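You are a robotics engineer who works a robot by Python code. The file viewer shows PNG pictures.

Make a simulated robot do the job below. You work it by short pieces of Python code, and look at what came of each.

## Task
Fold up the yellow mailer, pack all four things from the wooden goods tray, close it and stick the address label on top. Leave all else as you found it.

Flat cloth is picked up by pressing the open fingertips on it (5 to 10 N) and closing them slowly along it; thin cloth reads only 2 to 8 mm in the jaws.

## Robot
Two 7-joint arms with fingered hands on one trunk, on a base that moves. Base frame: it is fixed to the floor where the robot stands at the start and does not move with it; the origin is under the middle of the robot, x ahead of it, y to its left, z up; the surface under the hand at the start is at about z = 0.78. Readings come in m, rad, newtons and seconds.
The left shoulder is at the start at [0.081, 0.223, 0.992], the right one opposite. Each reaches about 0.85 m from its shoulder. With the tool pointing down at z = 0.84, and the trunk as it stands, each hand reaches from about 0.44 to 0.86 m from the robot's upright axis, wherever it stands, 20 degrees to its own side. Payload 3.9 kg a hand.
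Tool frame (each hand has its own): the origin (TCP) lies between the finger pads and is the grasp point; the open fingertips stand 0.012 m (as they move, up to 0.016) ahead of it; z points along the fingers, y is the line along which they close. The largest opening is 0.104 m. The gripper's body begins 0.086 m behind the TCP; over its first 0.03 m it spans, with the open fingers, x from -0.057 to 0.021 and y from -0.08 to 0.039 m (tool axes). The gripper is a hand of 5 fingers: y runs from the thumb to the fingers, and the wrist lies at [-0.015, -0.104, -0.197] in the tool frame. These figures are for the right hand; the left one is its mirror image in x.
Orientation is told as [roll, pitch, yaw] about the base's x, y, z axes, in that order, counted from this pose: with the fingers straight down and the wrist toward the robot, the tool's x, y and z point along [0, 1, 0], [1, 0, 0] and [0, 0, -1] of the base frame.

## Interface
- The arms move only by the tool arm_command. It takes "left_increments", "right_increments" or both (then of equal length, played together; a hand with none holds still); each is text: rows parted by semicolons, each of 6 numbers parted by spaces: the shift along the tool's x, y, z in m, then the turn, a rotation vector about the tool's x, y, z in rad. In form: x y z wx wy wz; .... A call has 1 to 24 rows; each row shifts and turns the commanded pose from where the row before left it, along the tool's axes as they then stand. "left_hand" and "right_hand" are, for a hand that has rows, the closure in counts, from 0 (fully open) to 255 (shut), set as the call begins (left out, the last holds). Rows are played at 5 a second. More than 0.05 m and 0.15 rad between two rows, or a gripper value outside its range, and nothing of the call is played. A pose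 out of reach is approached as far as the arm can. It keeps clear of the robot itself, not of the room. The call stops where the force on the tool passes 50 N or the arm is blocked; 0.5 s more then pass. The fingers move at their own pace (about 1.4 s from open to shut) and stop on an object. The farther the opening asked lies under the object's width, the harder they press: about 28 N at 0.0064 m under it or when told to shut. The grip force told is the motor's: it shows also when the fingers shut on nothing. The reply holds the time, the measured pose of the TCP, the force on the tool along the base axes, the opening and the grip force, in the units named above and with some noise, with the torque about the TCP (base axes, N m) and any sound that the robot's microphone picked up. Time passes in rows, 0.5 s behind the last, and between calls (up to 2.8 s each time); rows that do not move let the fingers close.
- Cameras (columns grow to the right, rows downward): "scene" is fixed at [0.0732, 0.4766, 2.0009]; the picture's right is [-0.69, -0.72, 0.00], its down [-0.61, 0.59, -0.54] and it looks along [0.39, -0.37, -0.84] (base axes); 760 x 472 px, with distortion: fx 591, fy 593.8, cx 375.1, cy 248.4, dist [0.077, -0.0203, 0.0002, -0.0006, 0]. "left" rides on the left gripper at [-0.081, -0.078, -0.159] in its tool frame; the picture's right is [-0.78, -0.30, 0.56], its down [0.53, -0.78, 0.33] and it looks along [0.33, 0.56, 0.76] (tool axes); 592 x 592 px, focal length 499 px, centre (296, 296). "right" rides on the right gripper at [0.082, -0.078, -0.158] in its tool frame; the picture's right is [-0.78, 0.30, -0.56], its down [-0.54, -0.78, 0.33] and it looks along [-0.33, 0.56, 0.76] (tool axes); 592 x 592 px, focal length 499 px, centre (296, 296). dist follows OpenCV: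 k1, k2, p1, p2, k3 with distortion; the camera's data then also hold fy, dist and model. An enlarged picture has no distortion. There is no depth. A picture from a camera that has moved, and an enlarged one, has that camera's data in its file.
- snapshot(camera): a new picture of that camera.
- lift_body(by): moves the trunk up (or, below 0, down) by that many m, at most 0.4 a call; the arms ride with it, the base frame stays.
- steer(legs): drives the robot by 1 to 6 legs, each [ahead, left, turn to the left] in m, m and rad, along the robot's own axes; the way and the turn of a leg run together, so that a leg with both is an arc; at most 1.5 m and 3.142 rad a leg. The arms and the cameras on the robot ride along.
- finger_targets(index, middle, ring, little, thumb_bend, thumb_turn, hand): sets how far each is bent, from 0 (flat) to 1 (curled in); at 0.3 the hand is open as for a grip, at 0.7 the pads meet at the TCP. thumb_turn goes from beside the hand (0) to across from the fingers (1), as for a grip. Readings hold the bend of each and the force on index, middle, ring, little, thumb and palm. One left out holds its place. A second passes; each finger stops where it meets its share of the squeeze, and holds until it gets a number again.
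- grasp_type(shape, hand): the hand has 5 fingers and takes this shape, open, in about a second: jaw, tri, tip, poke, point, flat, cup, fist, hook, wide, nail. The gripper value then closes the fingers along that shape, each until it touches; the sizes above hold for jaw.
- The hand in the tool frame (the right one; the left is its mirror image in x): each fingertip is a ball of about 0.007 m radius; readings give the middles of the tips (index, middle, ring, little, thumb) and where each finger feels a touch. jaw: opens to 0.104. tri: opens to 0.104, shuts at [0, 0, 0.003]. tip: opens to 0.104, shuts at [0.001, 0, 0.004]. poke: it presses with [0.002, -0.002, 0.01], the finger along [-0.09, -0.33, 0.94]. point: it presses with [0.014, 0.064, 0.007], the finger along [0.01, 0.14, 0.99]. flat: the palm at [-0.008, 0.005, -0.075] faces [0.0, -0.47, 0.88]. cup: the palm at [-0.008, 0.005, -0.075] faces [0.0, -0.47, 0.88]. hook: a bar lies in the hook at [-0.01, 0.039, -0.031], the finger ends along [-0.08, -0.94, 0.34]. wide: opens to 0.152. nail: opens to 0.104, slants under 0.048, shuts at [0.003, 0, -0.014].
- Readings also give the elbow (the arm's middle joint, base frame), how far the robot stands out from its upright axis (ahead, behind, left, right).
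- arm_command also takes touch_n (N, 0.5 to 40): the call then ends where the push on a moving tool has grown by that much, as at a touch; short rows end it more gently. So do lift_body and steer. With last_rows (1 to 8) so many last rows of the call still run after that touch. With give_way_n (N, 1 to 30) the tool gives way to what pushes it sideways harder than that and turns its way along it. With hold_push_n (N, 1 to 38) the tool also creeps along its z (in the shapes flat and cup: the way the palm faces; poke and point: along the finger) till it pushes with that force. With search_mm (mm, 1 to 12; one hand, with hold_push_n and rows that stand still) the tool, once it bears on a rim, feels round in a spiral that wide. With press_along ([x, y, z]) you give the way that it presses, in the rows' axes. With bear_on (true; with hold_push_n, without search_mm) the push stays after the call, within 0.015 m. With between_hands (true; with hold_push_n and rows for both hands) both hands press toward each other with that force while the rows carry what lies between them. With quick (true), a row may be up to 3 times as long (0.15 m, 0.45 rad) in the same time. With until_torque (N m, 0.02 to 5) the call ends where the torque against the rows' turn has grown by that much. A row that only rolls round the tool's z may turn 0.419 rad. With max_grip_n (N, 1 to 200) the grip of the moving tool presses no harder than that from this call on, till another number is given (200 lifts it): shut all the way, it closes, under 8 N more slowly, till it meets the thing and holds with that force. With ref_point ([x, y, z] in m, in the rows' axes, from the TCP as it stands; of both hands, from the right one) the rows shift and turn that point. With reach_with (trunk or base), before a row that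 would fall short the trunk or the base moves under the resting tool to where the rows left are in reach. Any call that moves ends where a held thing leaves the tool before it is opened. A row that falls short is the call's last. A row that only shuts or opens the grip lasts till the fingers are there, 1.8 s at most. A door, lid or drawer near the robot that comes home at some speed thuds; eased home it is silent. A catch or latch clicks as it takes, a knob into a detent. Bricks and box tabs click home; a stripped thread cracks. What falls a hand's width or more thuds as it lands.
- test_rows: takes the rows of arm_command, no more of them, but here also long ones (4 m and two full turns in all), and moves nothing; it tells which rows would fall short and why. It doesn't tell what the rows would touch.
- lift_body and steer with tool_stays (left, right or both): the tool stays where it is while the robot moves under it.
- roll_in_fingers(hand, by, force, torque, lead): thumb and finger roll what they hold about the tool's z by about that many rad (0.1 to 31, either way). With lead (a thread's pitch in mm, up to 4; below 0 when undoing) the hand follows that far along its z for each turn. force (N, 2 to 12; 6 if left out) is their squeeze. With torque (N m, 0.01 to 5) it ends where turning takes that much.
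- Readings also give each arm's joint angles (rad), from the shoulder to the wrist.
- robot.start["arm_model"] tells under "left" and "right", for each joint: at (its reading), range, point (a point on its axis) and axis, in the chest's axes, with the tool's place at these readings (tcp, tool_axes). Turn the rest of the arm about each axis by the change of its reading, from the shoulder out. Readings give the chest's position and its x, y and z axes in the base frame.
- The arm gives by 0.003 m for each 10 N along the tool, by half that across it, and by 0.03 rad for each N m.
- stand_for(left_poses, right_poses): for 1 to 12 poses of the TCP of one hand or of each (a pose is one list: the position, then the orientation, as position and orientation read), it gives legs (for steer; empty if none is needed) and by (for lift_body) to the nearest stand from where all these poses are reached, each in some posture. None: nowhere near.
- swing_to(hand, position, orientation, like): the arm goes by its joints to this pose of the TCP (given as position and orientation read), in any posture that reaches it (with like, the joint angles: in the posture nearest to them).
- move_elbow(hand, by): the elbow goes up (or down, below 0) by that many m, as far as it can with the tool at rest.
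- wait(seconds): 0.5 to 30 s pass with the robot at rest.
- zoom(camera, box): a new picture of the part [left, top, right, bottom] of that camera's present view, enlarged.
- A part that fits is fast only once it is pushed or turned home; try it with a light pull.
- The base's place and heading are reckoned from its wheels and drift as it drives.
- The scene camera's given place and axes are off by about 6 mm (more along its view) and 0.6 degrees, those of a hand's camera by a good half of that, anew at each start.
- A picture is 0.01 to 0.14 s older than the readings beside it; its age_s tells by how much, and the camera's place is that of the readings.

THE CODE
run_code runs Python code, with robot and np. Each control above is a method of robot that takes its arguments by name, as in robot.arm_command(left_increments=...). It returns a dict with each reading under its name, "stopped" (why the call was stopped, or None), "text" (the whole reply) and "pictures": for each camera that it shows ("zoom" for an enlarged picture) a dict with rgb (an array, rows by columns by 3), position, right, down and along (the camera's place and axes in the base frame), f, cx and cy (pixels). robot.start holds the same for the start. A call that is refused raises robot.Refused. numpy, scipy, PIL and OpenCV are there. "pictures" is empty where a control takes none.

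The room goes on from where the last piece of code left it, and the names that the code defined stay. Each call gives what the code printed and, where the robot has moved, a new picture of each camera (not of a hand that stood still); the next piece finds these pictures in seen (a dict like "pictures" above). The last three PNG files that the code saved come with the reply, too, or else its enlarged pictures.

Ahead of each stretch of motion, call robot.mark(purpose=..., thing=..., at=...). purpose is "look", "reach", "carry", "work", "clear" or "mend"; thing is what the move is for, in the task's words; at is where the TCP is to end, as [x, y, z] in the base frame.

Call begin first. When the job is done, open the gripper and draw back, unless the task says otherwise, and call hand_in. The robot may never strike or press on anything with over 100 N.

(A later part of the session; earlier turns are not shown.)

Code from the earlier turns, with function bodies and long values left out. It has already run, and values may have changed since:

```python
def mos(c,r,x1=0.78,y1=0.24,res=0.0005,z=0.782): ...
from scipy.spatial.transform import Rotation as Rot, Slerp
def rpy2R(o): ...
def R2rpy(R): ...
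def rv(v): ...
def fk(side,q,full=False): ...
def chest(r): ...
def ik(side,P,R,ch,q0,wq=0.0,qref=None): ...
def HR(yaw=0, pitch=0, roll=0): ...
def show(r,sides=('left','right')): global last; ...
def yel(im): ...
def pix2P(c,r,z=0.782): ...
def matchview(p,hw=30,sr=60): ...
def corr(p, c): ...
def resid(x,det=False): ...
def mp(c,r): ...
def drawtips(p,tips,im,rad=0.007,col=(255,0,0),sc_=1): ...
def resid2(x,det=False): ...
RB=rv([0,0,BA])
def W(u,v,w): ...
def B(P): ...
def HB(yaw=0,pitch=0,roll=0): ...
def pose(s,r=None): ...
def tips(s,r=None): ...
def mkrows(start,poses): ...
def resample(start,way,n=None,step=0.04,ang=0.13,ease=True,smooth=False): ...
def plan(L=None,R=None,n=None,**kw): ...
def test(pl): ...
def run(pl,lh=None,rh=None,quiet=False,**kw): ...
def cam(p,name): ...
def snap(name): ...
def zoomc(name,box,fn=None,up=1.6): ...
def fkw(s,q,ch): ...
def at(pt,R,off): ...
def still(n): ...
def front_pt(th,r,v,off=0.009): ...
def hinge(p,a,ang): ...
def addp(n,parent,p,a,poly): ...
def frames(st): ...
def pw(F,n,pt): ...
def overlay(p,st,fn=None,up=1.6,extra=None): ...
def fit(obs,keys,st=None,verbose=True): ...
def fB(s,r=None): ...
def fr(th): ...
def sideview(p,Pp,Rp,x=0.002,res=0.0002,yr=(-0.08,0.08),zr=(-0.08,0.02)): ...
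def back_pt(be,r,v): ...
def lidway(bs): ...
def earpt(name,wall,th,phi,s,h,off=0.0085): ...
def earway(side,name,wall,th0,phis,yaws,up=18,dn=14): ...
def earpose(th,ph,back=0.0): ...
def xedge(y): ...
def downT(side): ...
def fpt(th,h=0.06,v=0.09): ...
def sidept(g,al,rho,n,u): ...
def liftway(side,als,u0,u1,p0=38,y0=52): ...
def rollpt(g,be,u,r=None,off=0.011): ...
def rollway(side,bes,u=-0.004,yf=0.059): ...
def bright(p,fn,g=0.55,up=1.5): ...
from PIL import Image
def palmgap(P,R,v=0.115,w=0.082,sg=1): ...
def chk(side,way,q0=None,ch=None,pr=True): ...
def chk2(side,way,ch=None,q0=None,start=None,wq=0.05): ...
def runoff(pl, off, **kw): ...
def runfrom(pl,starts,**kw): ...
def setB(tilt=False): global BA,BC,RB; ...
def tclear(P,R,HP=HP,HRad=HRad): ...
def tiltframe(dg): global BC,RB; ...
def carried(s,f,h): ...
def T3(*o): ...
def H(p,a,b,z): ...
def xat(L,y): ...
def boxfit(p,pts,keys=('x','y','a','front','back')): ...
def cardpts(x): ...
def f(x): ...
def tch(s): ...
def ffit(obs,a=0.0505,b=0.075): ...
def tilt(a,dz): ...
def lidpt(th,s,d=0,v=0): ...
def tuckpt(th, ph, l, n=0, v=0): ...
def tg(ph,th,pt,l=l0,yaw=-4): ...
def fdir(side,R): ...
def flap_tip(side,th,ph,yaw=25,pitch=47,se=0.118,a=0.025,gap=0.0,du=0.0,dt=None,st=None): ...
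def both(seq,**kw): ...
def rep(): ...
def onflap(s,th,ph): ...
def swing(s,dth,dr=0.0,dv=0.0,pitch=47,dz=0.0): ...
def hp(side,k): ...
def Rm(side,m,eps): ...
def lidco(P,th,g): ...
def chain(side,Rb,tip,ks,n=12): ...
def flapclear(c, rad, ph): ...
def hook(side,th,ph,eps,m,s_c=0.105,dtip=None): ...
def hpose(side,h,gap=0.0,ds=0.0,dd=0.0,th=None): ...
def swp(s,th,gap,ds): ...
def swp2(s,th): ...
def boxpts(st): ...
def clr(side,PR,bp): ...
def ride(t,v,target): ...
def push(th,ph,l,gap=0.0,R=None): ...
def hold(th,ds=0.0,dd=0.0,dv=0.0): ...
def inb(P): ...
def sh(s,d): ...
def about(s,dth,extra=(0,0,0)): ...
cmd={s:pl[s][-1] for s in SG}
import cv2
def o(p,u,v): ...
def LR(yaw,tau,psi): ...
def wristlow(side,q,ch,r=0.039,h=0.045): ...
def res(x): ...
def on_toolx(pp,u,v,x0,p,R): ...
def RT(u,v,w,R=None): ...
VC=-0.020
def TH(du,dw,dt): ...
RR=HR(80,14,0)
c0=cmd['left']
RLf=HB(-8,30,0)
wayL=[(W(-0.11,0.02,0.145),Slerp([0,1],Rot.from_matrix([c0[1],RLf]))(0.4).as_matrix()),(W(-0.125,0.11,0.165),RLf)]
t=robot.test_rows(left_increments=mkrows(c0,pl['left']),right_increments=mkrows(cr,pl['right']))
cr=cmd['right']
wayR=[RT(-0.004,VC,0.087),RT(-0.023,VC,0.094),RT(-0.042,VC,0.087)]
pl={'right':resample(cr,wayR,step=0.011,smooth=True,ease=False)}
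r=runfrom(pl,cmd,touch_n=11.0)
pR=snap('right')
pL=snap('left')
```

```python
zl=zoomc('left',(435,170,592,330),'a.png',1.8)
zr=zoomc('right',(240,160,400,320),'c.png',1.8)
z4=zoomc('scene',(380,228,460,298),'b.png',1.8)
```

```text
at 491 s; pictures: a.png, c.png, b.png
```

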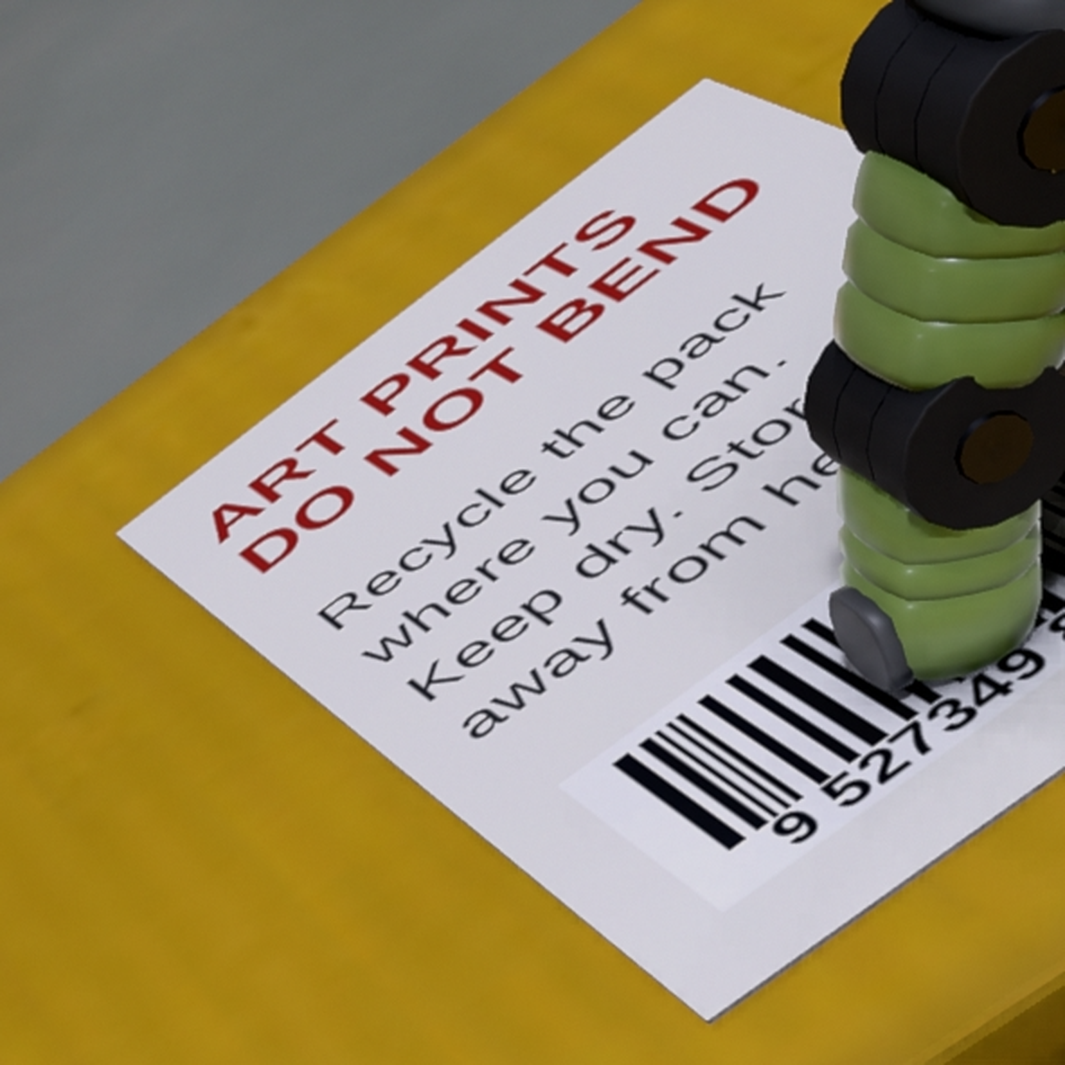

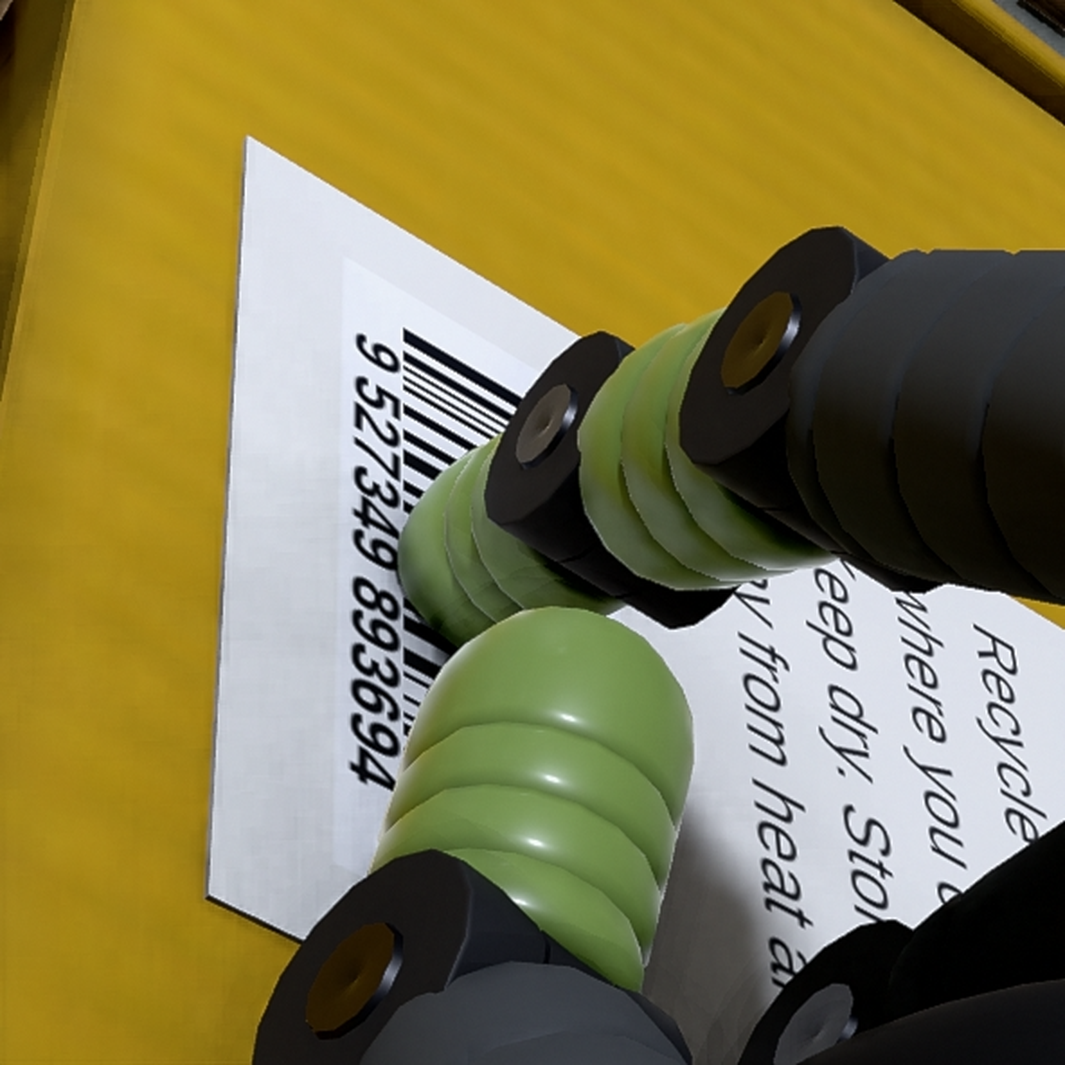

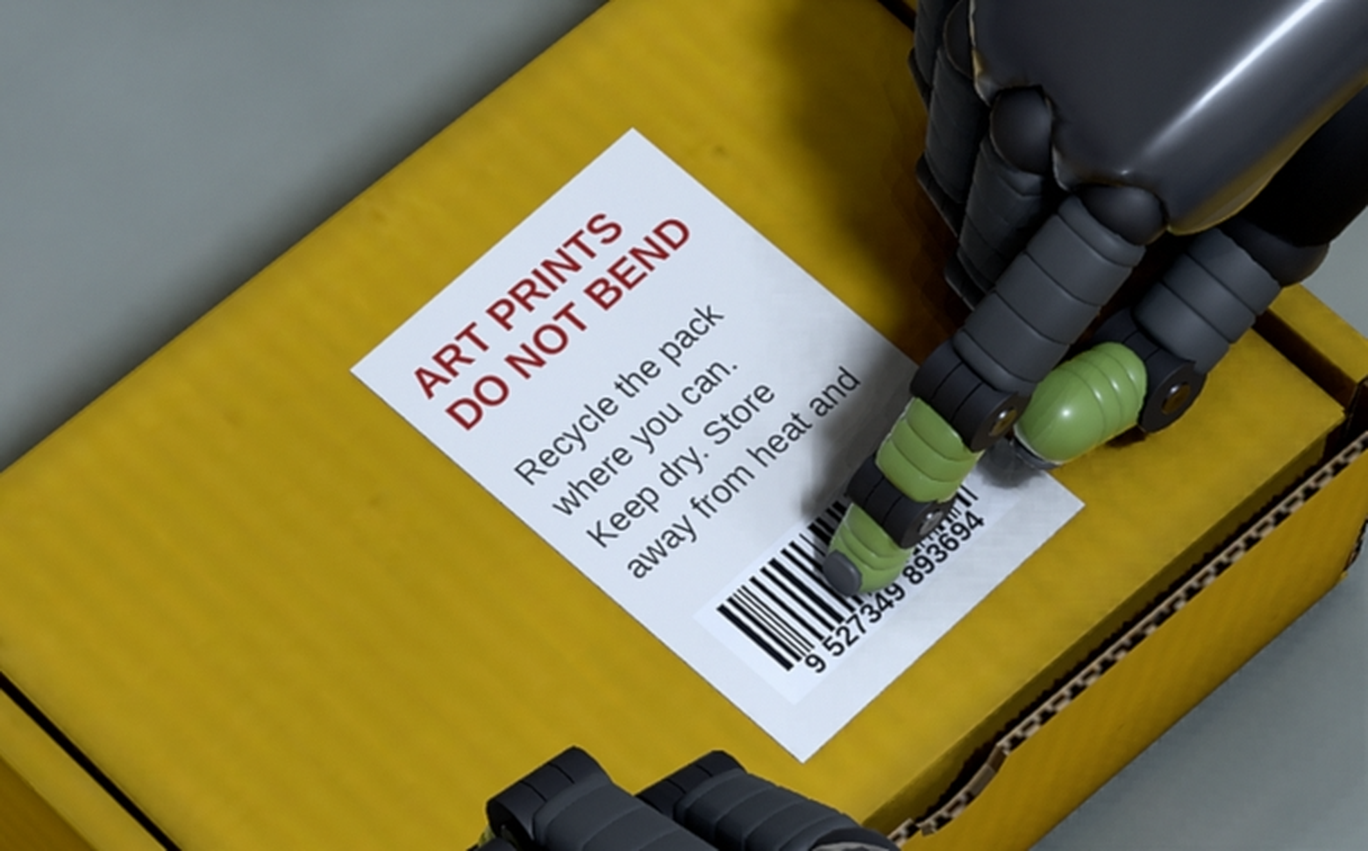

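```python
cr=cmd['right']; c0=cmd['left']
wayR=[(cr[0]+[0,0,0.03],cr[1]),RT(-0.055,-0.09,0.15,HR(72,18,0)),RT(-0.075,-0.20,0.19,HR(55,22,0))]
wayL=[(W(-0.15,0.19,0.20),HB(-18,32,0))]
pl={'right':resample(cr,wayR,step=0.028,smooth=True)}
pl['left']=resample(c0,wayL,n=len(pl['right']))
t=robot.test_rows(left_increments=mkrows(c0,pl['left']),right_increments=mkrows(cr,pl['right'])); print(t['text'],len(pl['left']))
if t['text'].startswith('every row'):
    robot.mark(purpose='clear',thing='yellow mailer',at=[float(v) for v in wayR[-1][0]])
    r=runfrom(pl,cmd,lh=0)
    for s in pl: cmd[s]=pl[s][-1]
    r=show(robot.grasp_type(shape='jaw',hand='right'))
pR=snap('right'); bright(pR,'r.png',0.75,1.8)
pL=snap('left'); bright(pL,'l.png',0.75,1.8)
zb=zoomc('scene',(335,200,495,355),'b.png',1.8)
```

```text
left hand would fall short: row 8, 9 (row 8: joint 4 at its end (1 is at the shoulder); short by 0.009 m and 0.017 rad; the last pose is in reach with the trunk moved by 0.05 m; with reach_with the robot looks for a place from which the rows are in reach)
left fingertips at the last pose, as now bent (base frame): [[0.39, 0.127, 0.993], [0.396, 0.143, 0.994], [0.4, 0.159, 0.997], [0.401, 0.174, 1.008], [0.337, 0.153, 0.957]]
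right fingertips at the last pose, as now bent (base frame): [[0.422, -0.248, 0.972], [0.392, -0.333, 0.998], [0.402, -0.346, 1.002], [0.411, -0.354, 1.006], [0.396, -0.279, 0.984]] 10
at 491 s; pictures: scene, r.png, l.png, b.png
```

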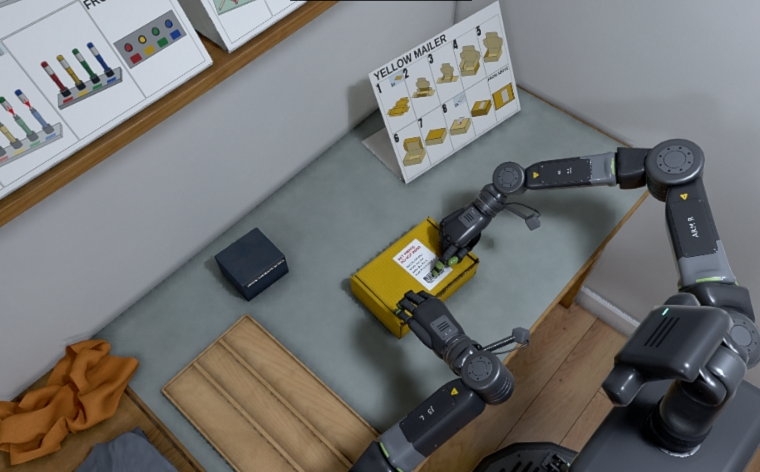

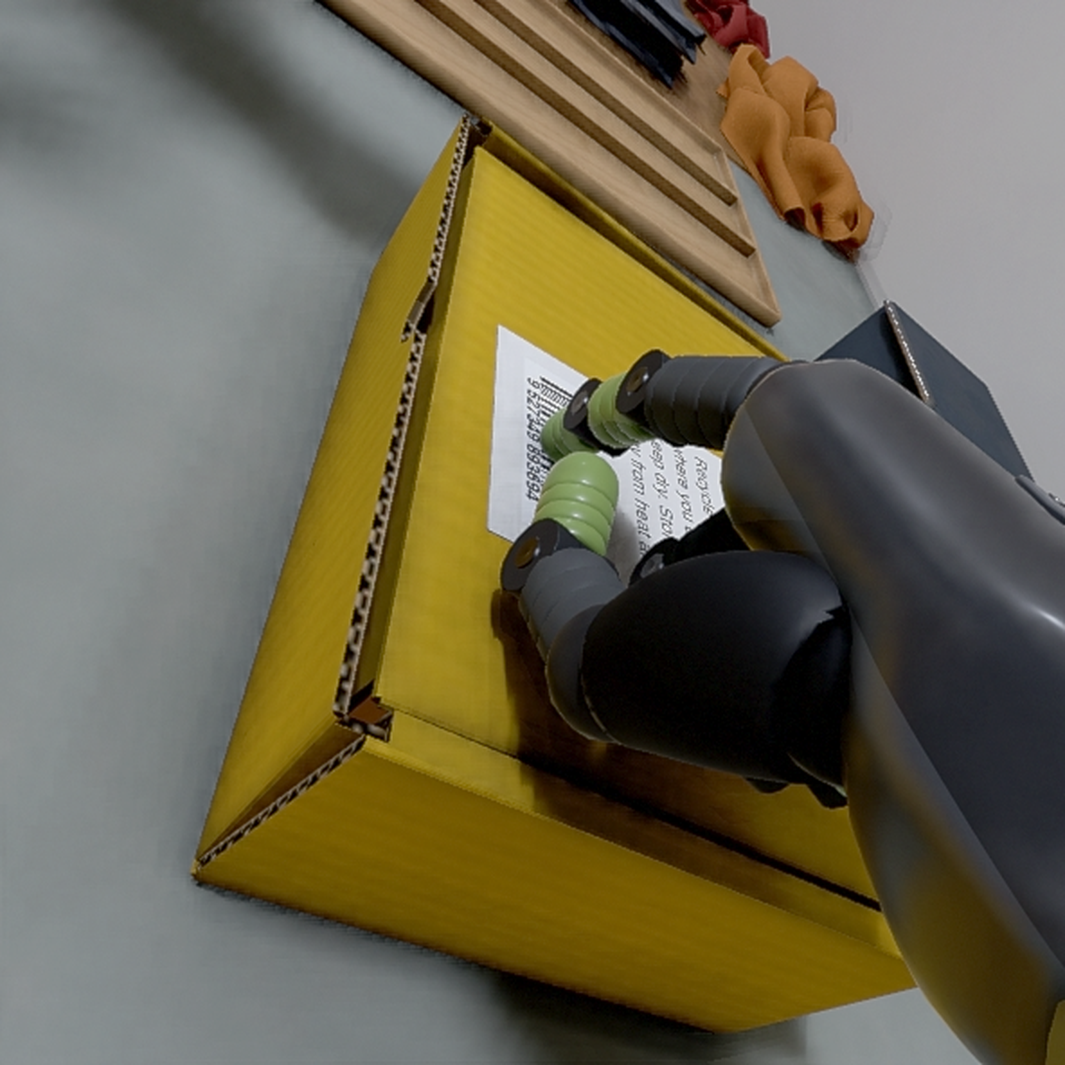

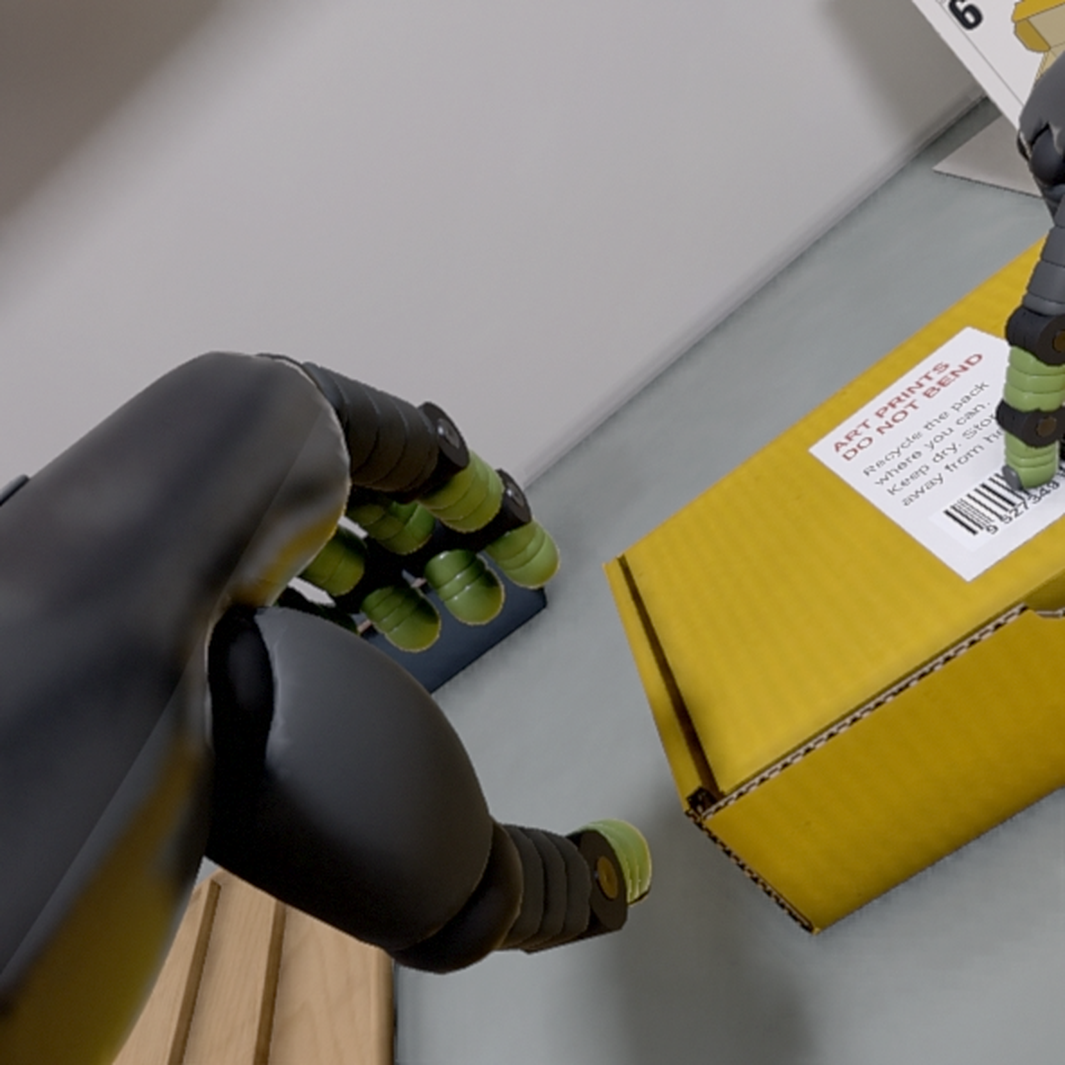

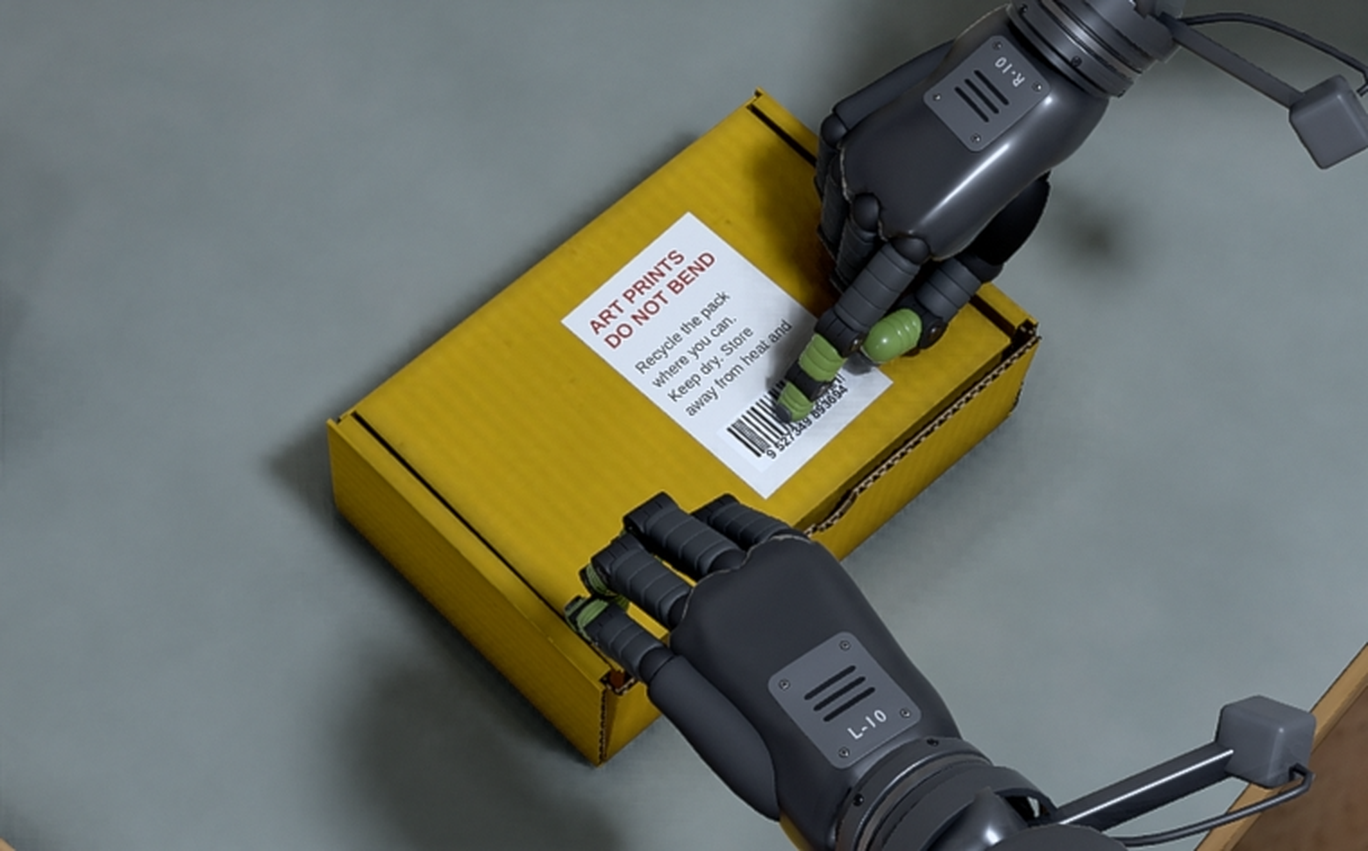

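```python
wayL=[(W(-0.09,0.21,0.20),HB(-30,28,0))]
pl={'right':resample(cr,wayR,step=0.028,smooth=True)}
pl['left']=resample(c0,wayL,n=len(pl['right']))
t=robot.test_rows(left_increments=mkrows(c0,pl['left']),right_increments=mkrows(cr,pl['right'])); print(t['text'],len(pl['left']))
if t['text'].startswith('every row'):
    robot.mark(purpose='clear',thing='yellow mailer',at=[float(v) for v in wayR[-1][0]])
    r=runfrom(pl,cmd,lh=0)
    for s in pl: cmd[s]=pl[s][-1]
    r=show(robot.grasp_type(shape='jaw',hand='right'))
    pR=snap('right'); bright(pR,'r.png',0.75,1.8)
    pL=snap('left'); bright(pL,'l.png',0.75,1.8)
    zb=zoomc('scene',(335,200,495,355),'b.png',1.8)
```

```text
every row is in reach
left fingertips at the last pose, as now bent (base frame): [[0.447, 0.139, 0.992], [0.457, 0.152, 0.992], [0.465, 0.168, 0.996], [0.469, 0.182, 1.007], [0.399, 0.177, 0.96]]
right fingertips at the last pose, as now bent (base frame): [[0.422, -0.248, 0.972], [0.392, -0.333, 0.998], [0.402, -0.346, 1.002], [0.411, -0.354, 1.006], [0.396, -0.279, 0.984]] 10
  >> left joints allow a turn about the tool's z of : [3.665, -2.094]
  >> right joints allow a turn about the tool's z of : [0.349, -5.585]
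right t=494.0 P [ 0.401  -0.3038  0.948 ] rpy [ -0.1 -21.8  55.1] F [0.4, -0.2, 0.6] w 0.0959 ff [0.0, 0.0, 0.0, 0.0, 0.1, 0.0]
left t=494.0 P [0.4231 0.1607 0.9786] rpy [  0.  -28.  -32.3] F [-0.1, -0.4, -0.3] w 0.098 ff [0.0, 0.0, 0.0, 0.0, 0.1, 0.0]
   right B [-0.0926 -0.2553  0.169 ] err mm [2.1 0.6 1.2] deg 0.3 q [ 2.34  1.52 -2.12  1.81 -0.78  0.86  2.23]
   left B [-0.0916  0.2098  0.1996] err mm [-1.6 -0.2 -0.4] deg 0.4 q [ 1.35  1.02 -0.98  2.22  0.95 -0.94  0.66]
left t=494.9 P [0.4231 0.1608 0.9786] rpy [  0.  -28.  -32.3] F [0.2, 0.8, -0.9] w 0.098 ff [0.1, 0.0, 0.0, 0.0, 0.0, 0.0]
right t=494.9 P [ 0.401  -0.3036  0.9479] rpy [  0.  -21.8  55.1] F [-0.7, 0.6, 0.1] w 0.0953 ff [0.1, 0.1, 0.1, 0.0, 0.1, 0.0]
at 495 s; pictures: scene, right, left, r.png, l.png, b.png
```

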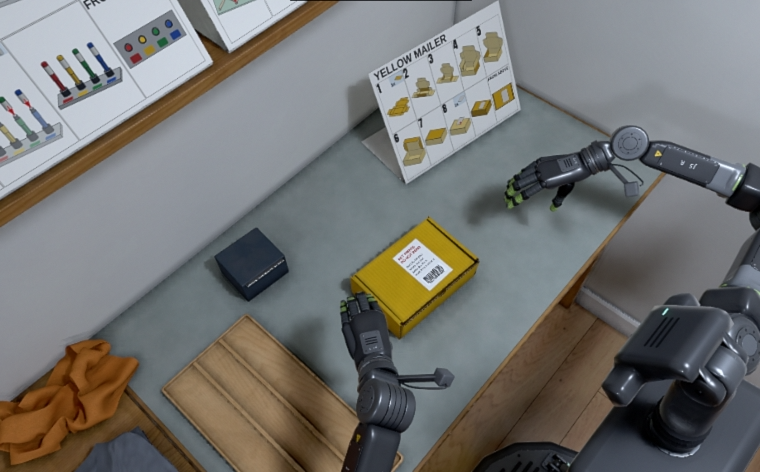

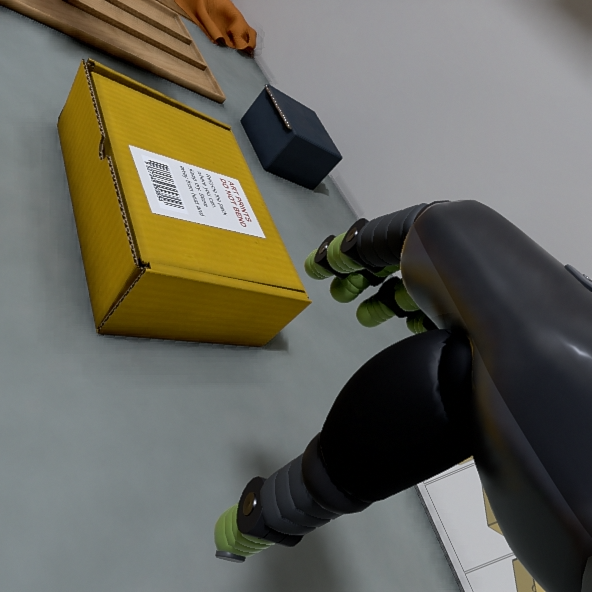

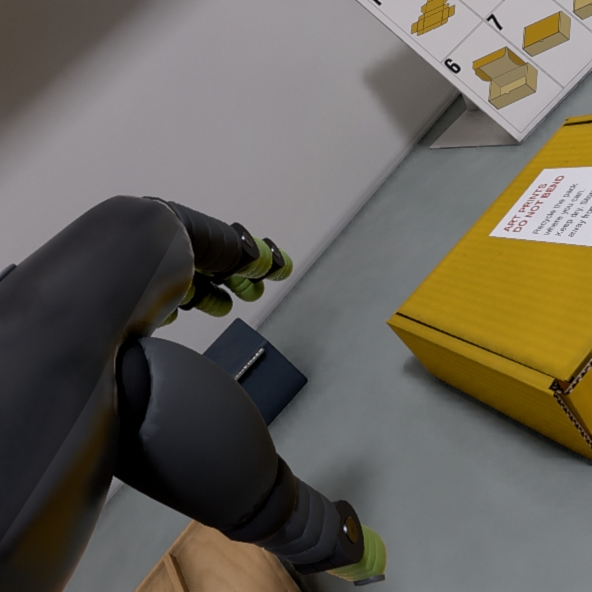

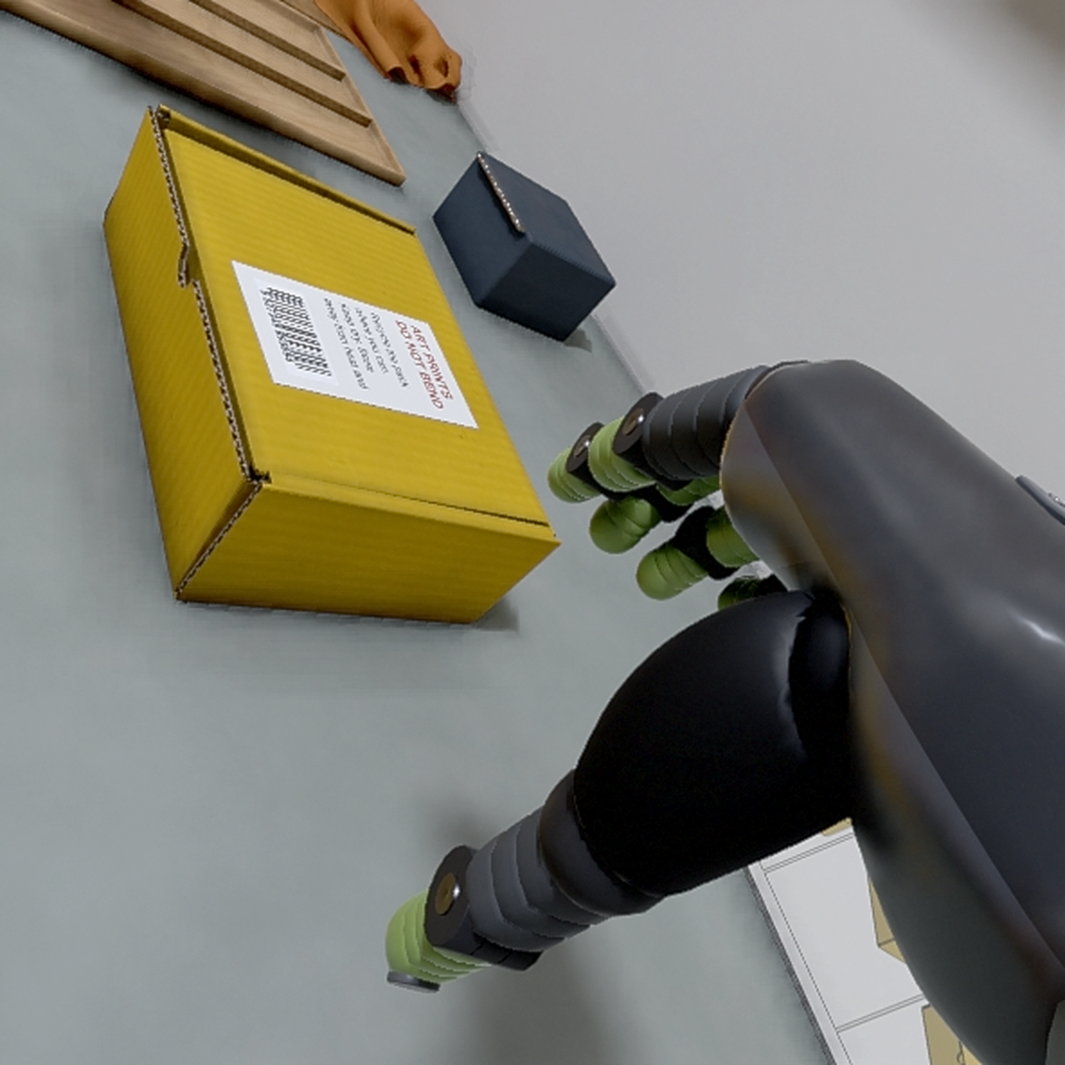

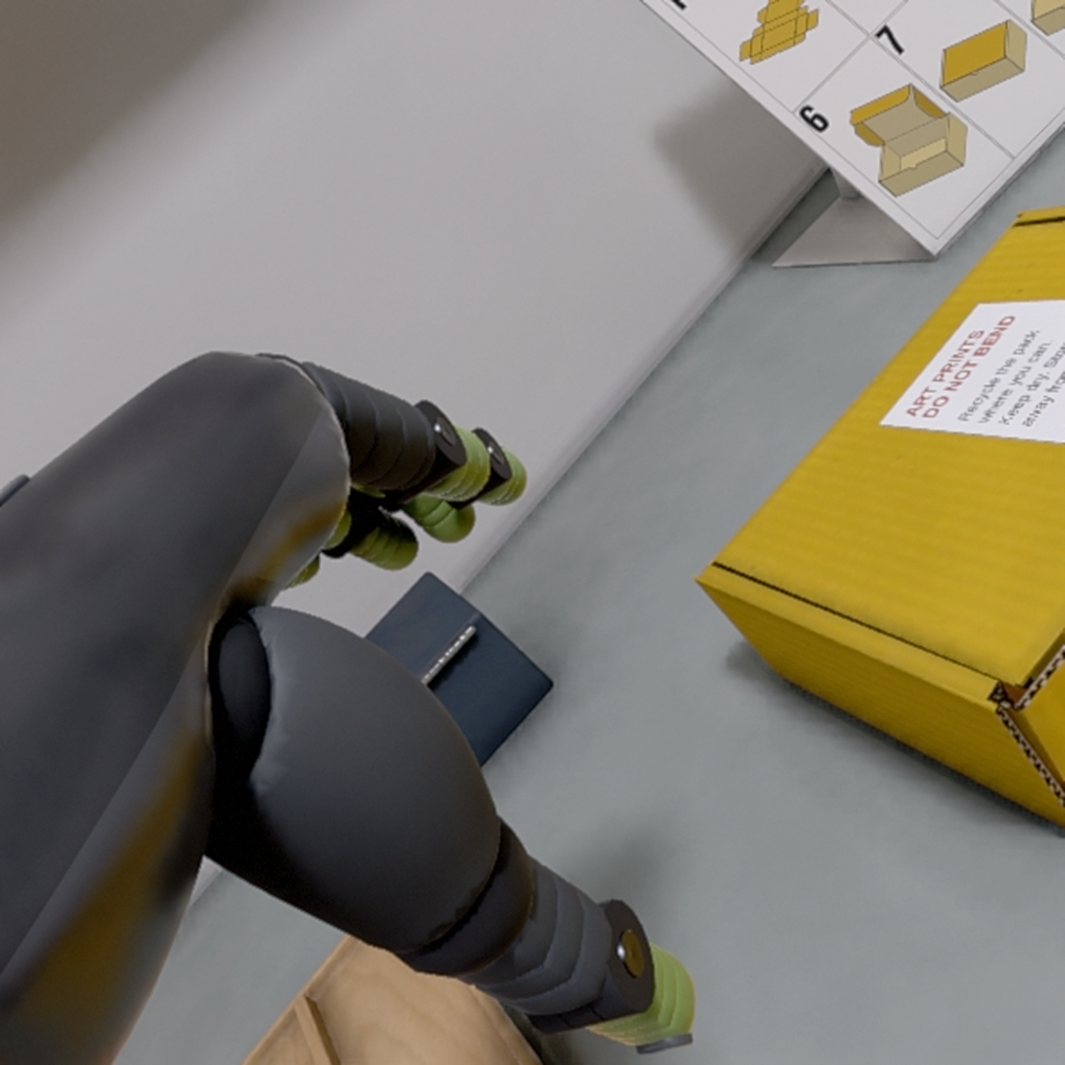

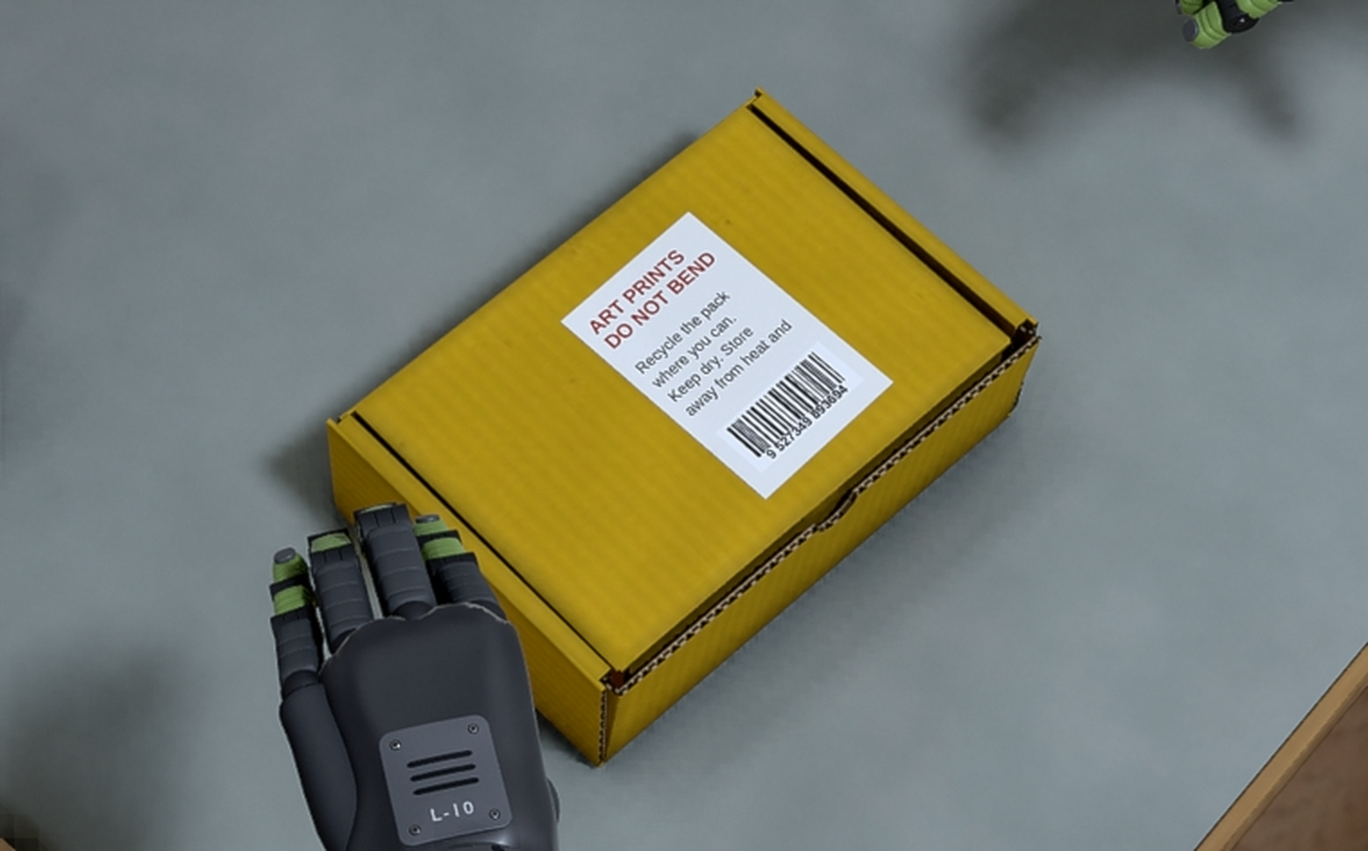

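```python
za=zoomc('right',(45,45,335,355))
r=show(robot.wait(seconds=5))
zr=zoomc('right',(45,45,335,355),'a.png',1.8)
a=np.asarray(za['rgb']).astype(np.float32).mean(2); b=np.asarray(zr['rgb']).astype(np.float32).mean(2)
d=cv2.GaussianBlur(a/a.mean()-b/b.mean(),(0,0),1.5); print('max change',np.abs(d).max())
ps=snap('scene')
s0=np.asarray(robot.start['pictures']['scene']['rgb']).astype(np.uint8); s1=np.asarray(ps['rgb']).astype(np.uint8)
Image.fromarray(np.vstack([s0,s1])).resize((1140,1416),Image.LANCZOS).save('b.png')
zc=zoomc('right',(85,235,185,345),'c.png',1.6)
```

```text
left t=500.0 P [0.4231 0.1608 0.9786] rpy [  0.  -28.  -32.3] F [-0.2, 0.0, 0.4] w 0.098 ff [0.0, 0.1, 0.0, 0.1, 0.1, 0.1]
right t=500.0 P [ 0.401  -0.3037  0.9479] rpy [ -0.1 -21.8  55.1] F [0.1, 0.0, 0.3] w 0.1015 ff [0.1, 0.1, 0.0, 0.0, 0.1, 0.0]
max change 0.72785294
at 500 s; pictures: scene, a.png, b.png, c.png
```

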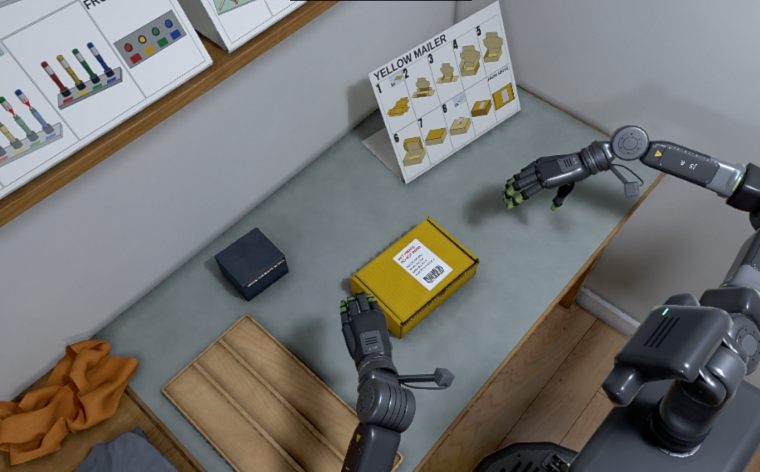

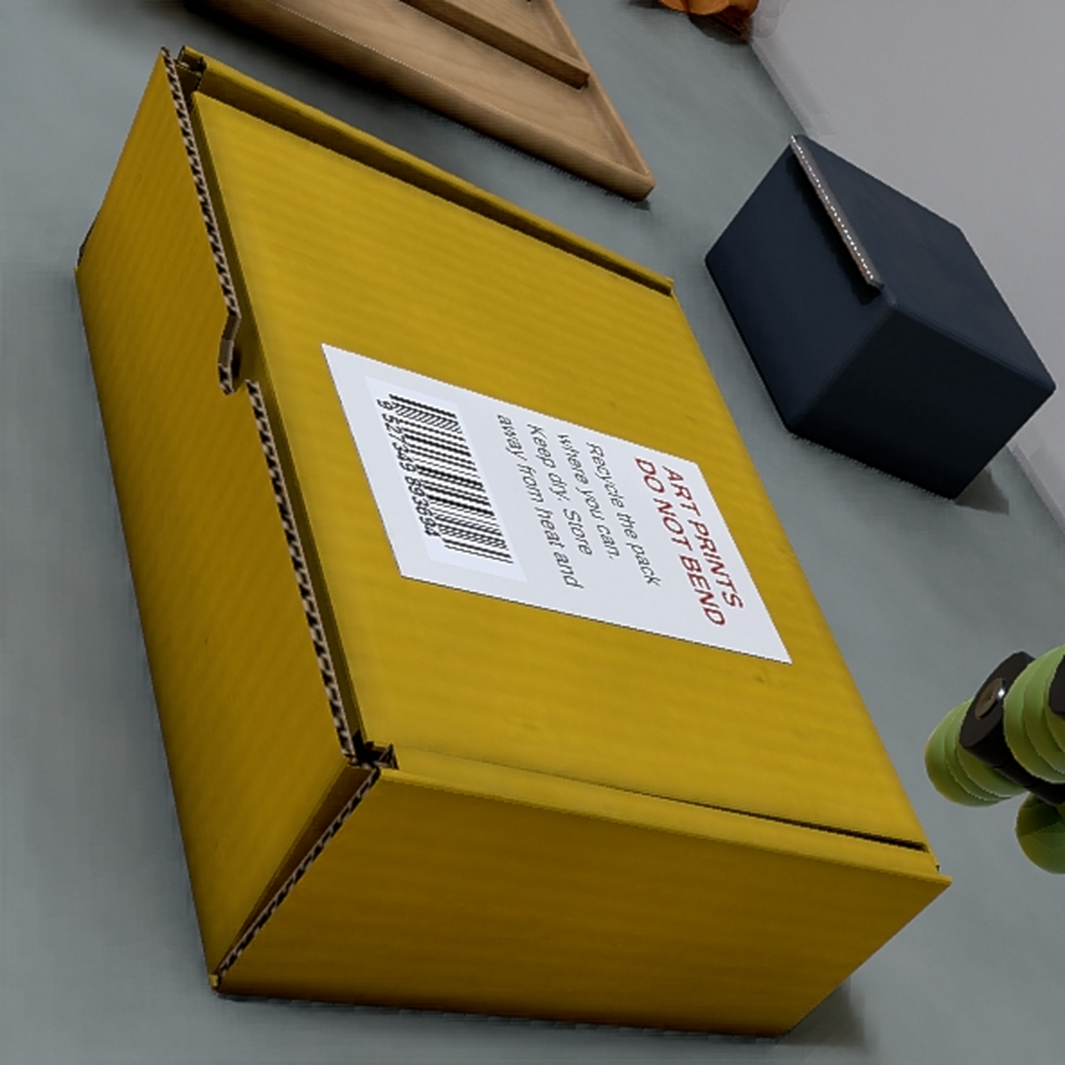

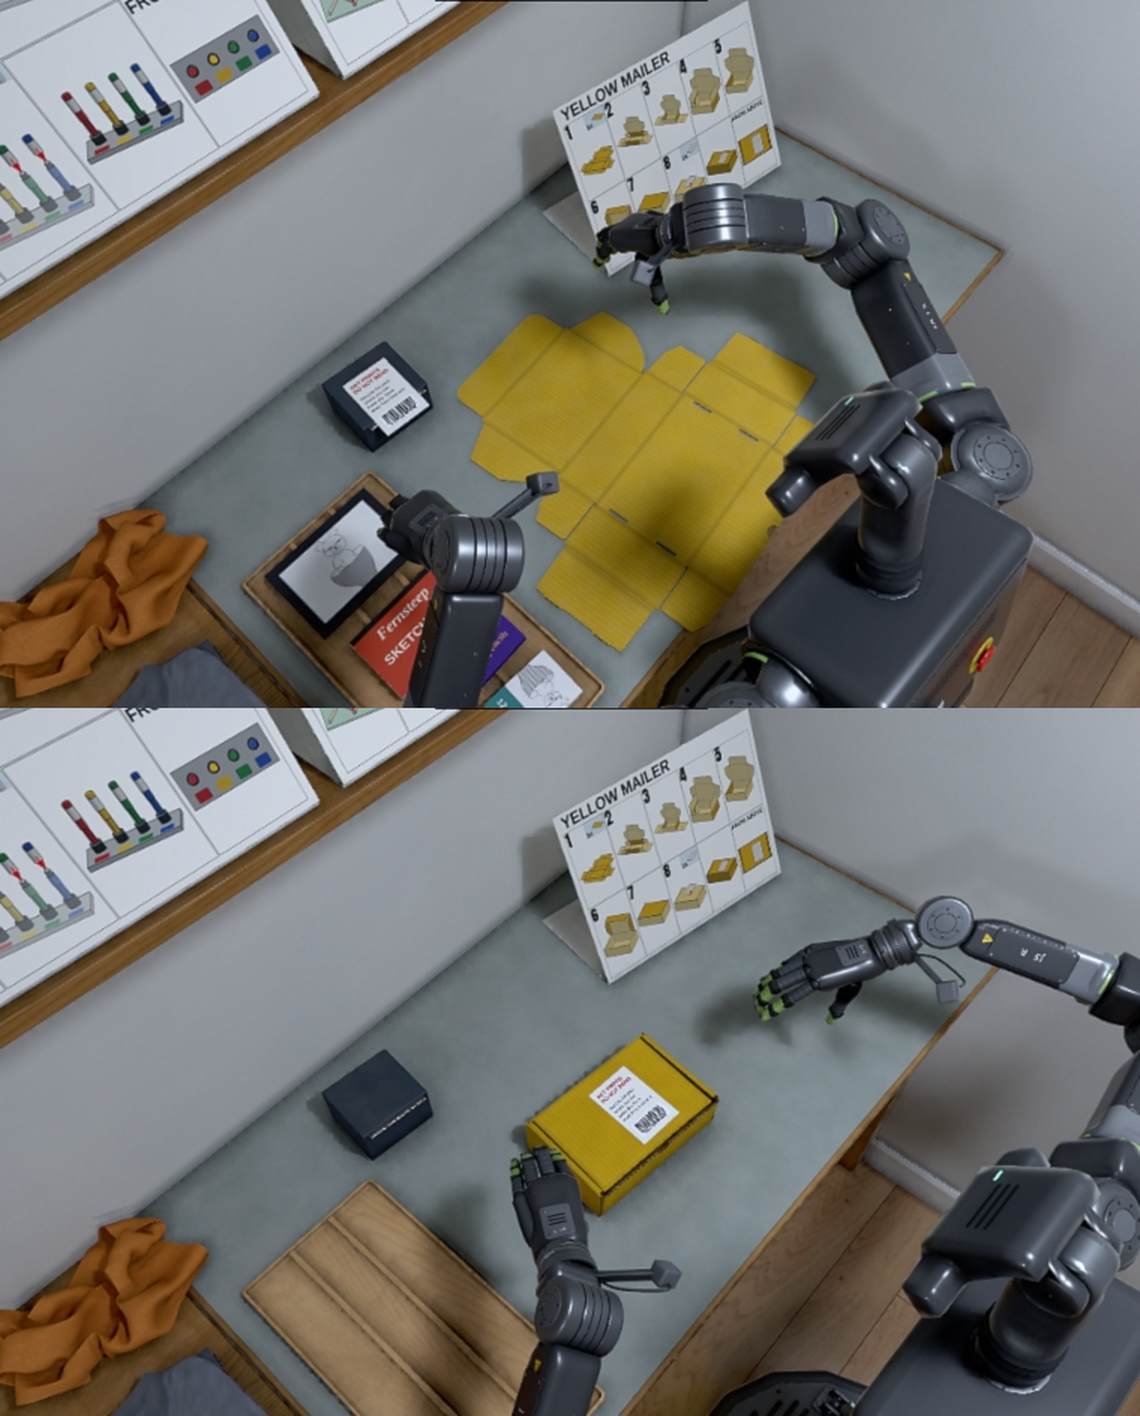

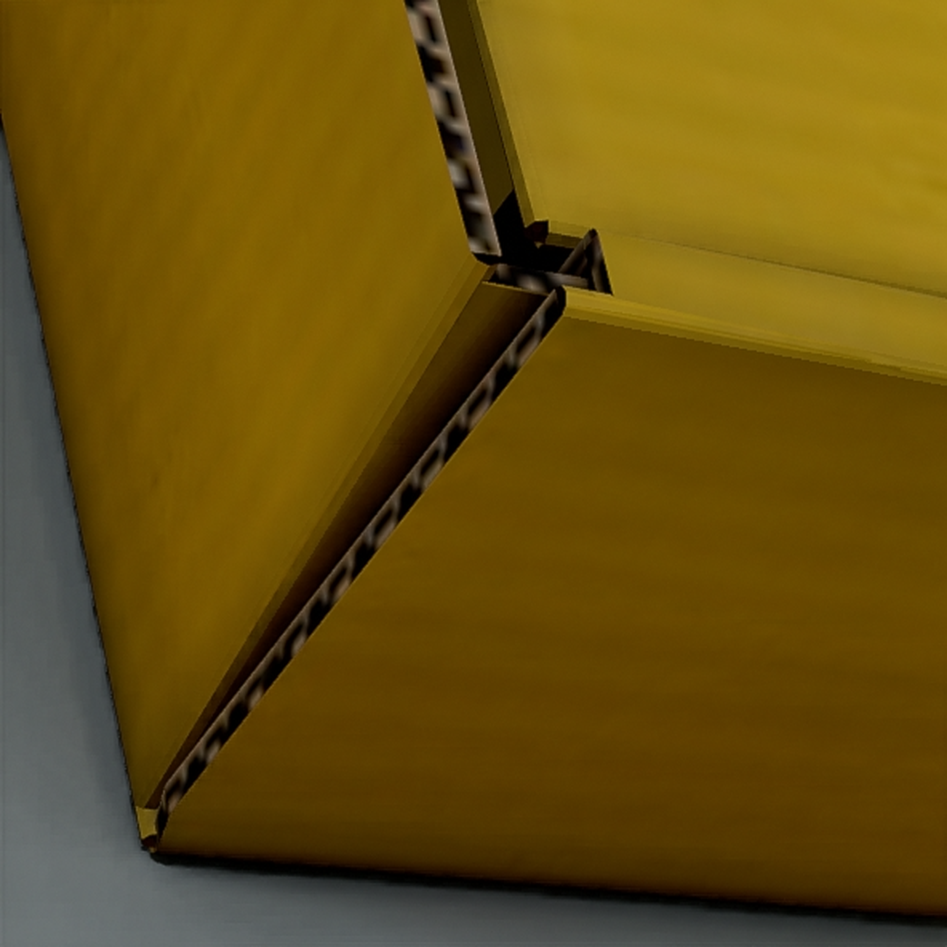

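```python
m=np.abs(d)>0.25; ys,xs=np.nonzero(m); print(m.sum(),xs.min(),xs.max(),ys.min(),ys.max())
print('max change on the mailer',np.abs(d[20:580,35:495]).max())
Lc=[B(H(zb,*q,z)) for q,z in [((561,321),0.8545),((689,212),0.8545),((893,382),0.851),((766,498),0.851)]]
print(np.round(Lc,4),np.mean(Lc,0).round(4))
```

```text
341 562 591 441 492
max change on the mailer 0.14772014
[[ 0.052   0.0199  0.0755]
 [ 0.0551 -0.0559  0.0755]
 [-0.0587 -0.061   0.072 ]
 [-0.0619  0.0146  0.072 ]] [-0.0034 -0.0206  0.0737]
at 500 s; pictures: none, as the robot has not moved
```

Request:
hand_in()

```text
Handed in.
```

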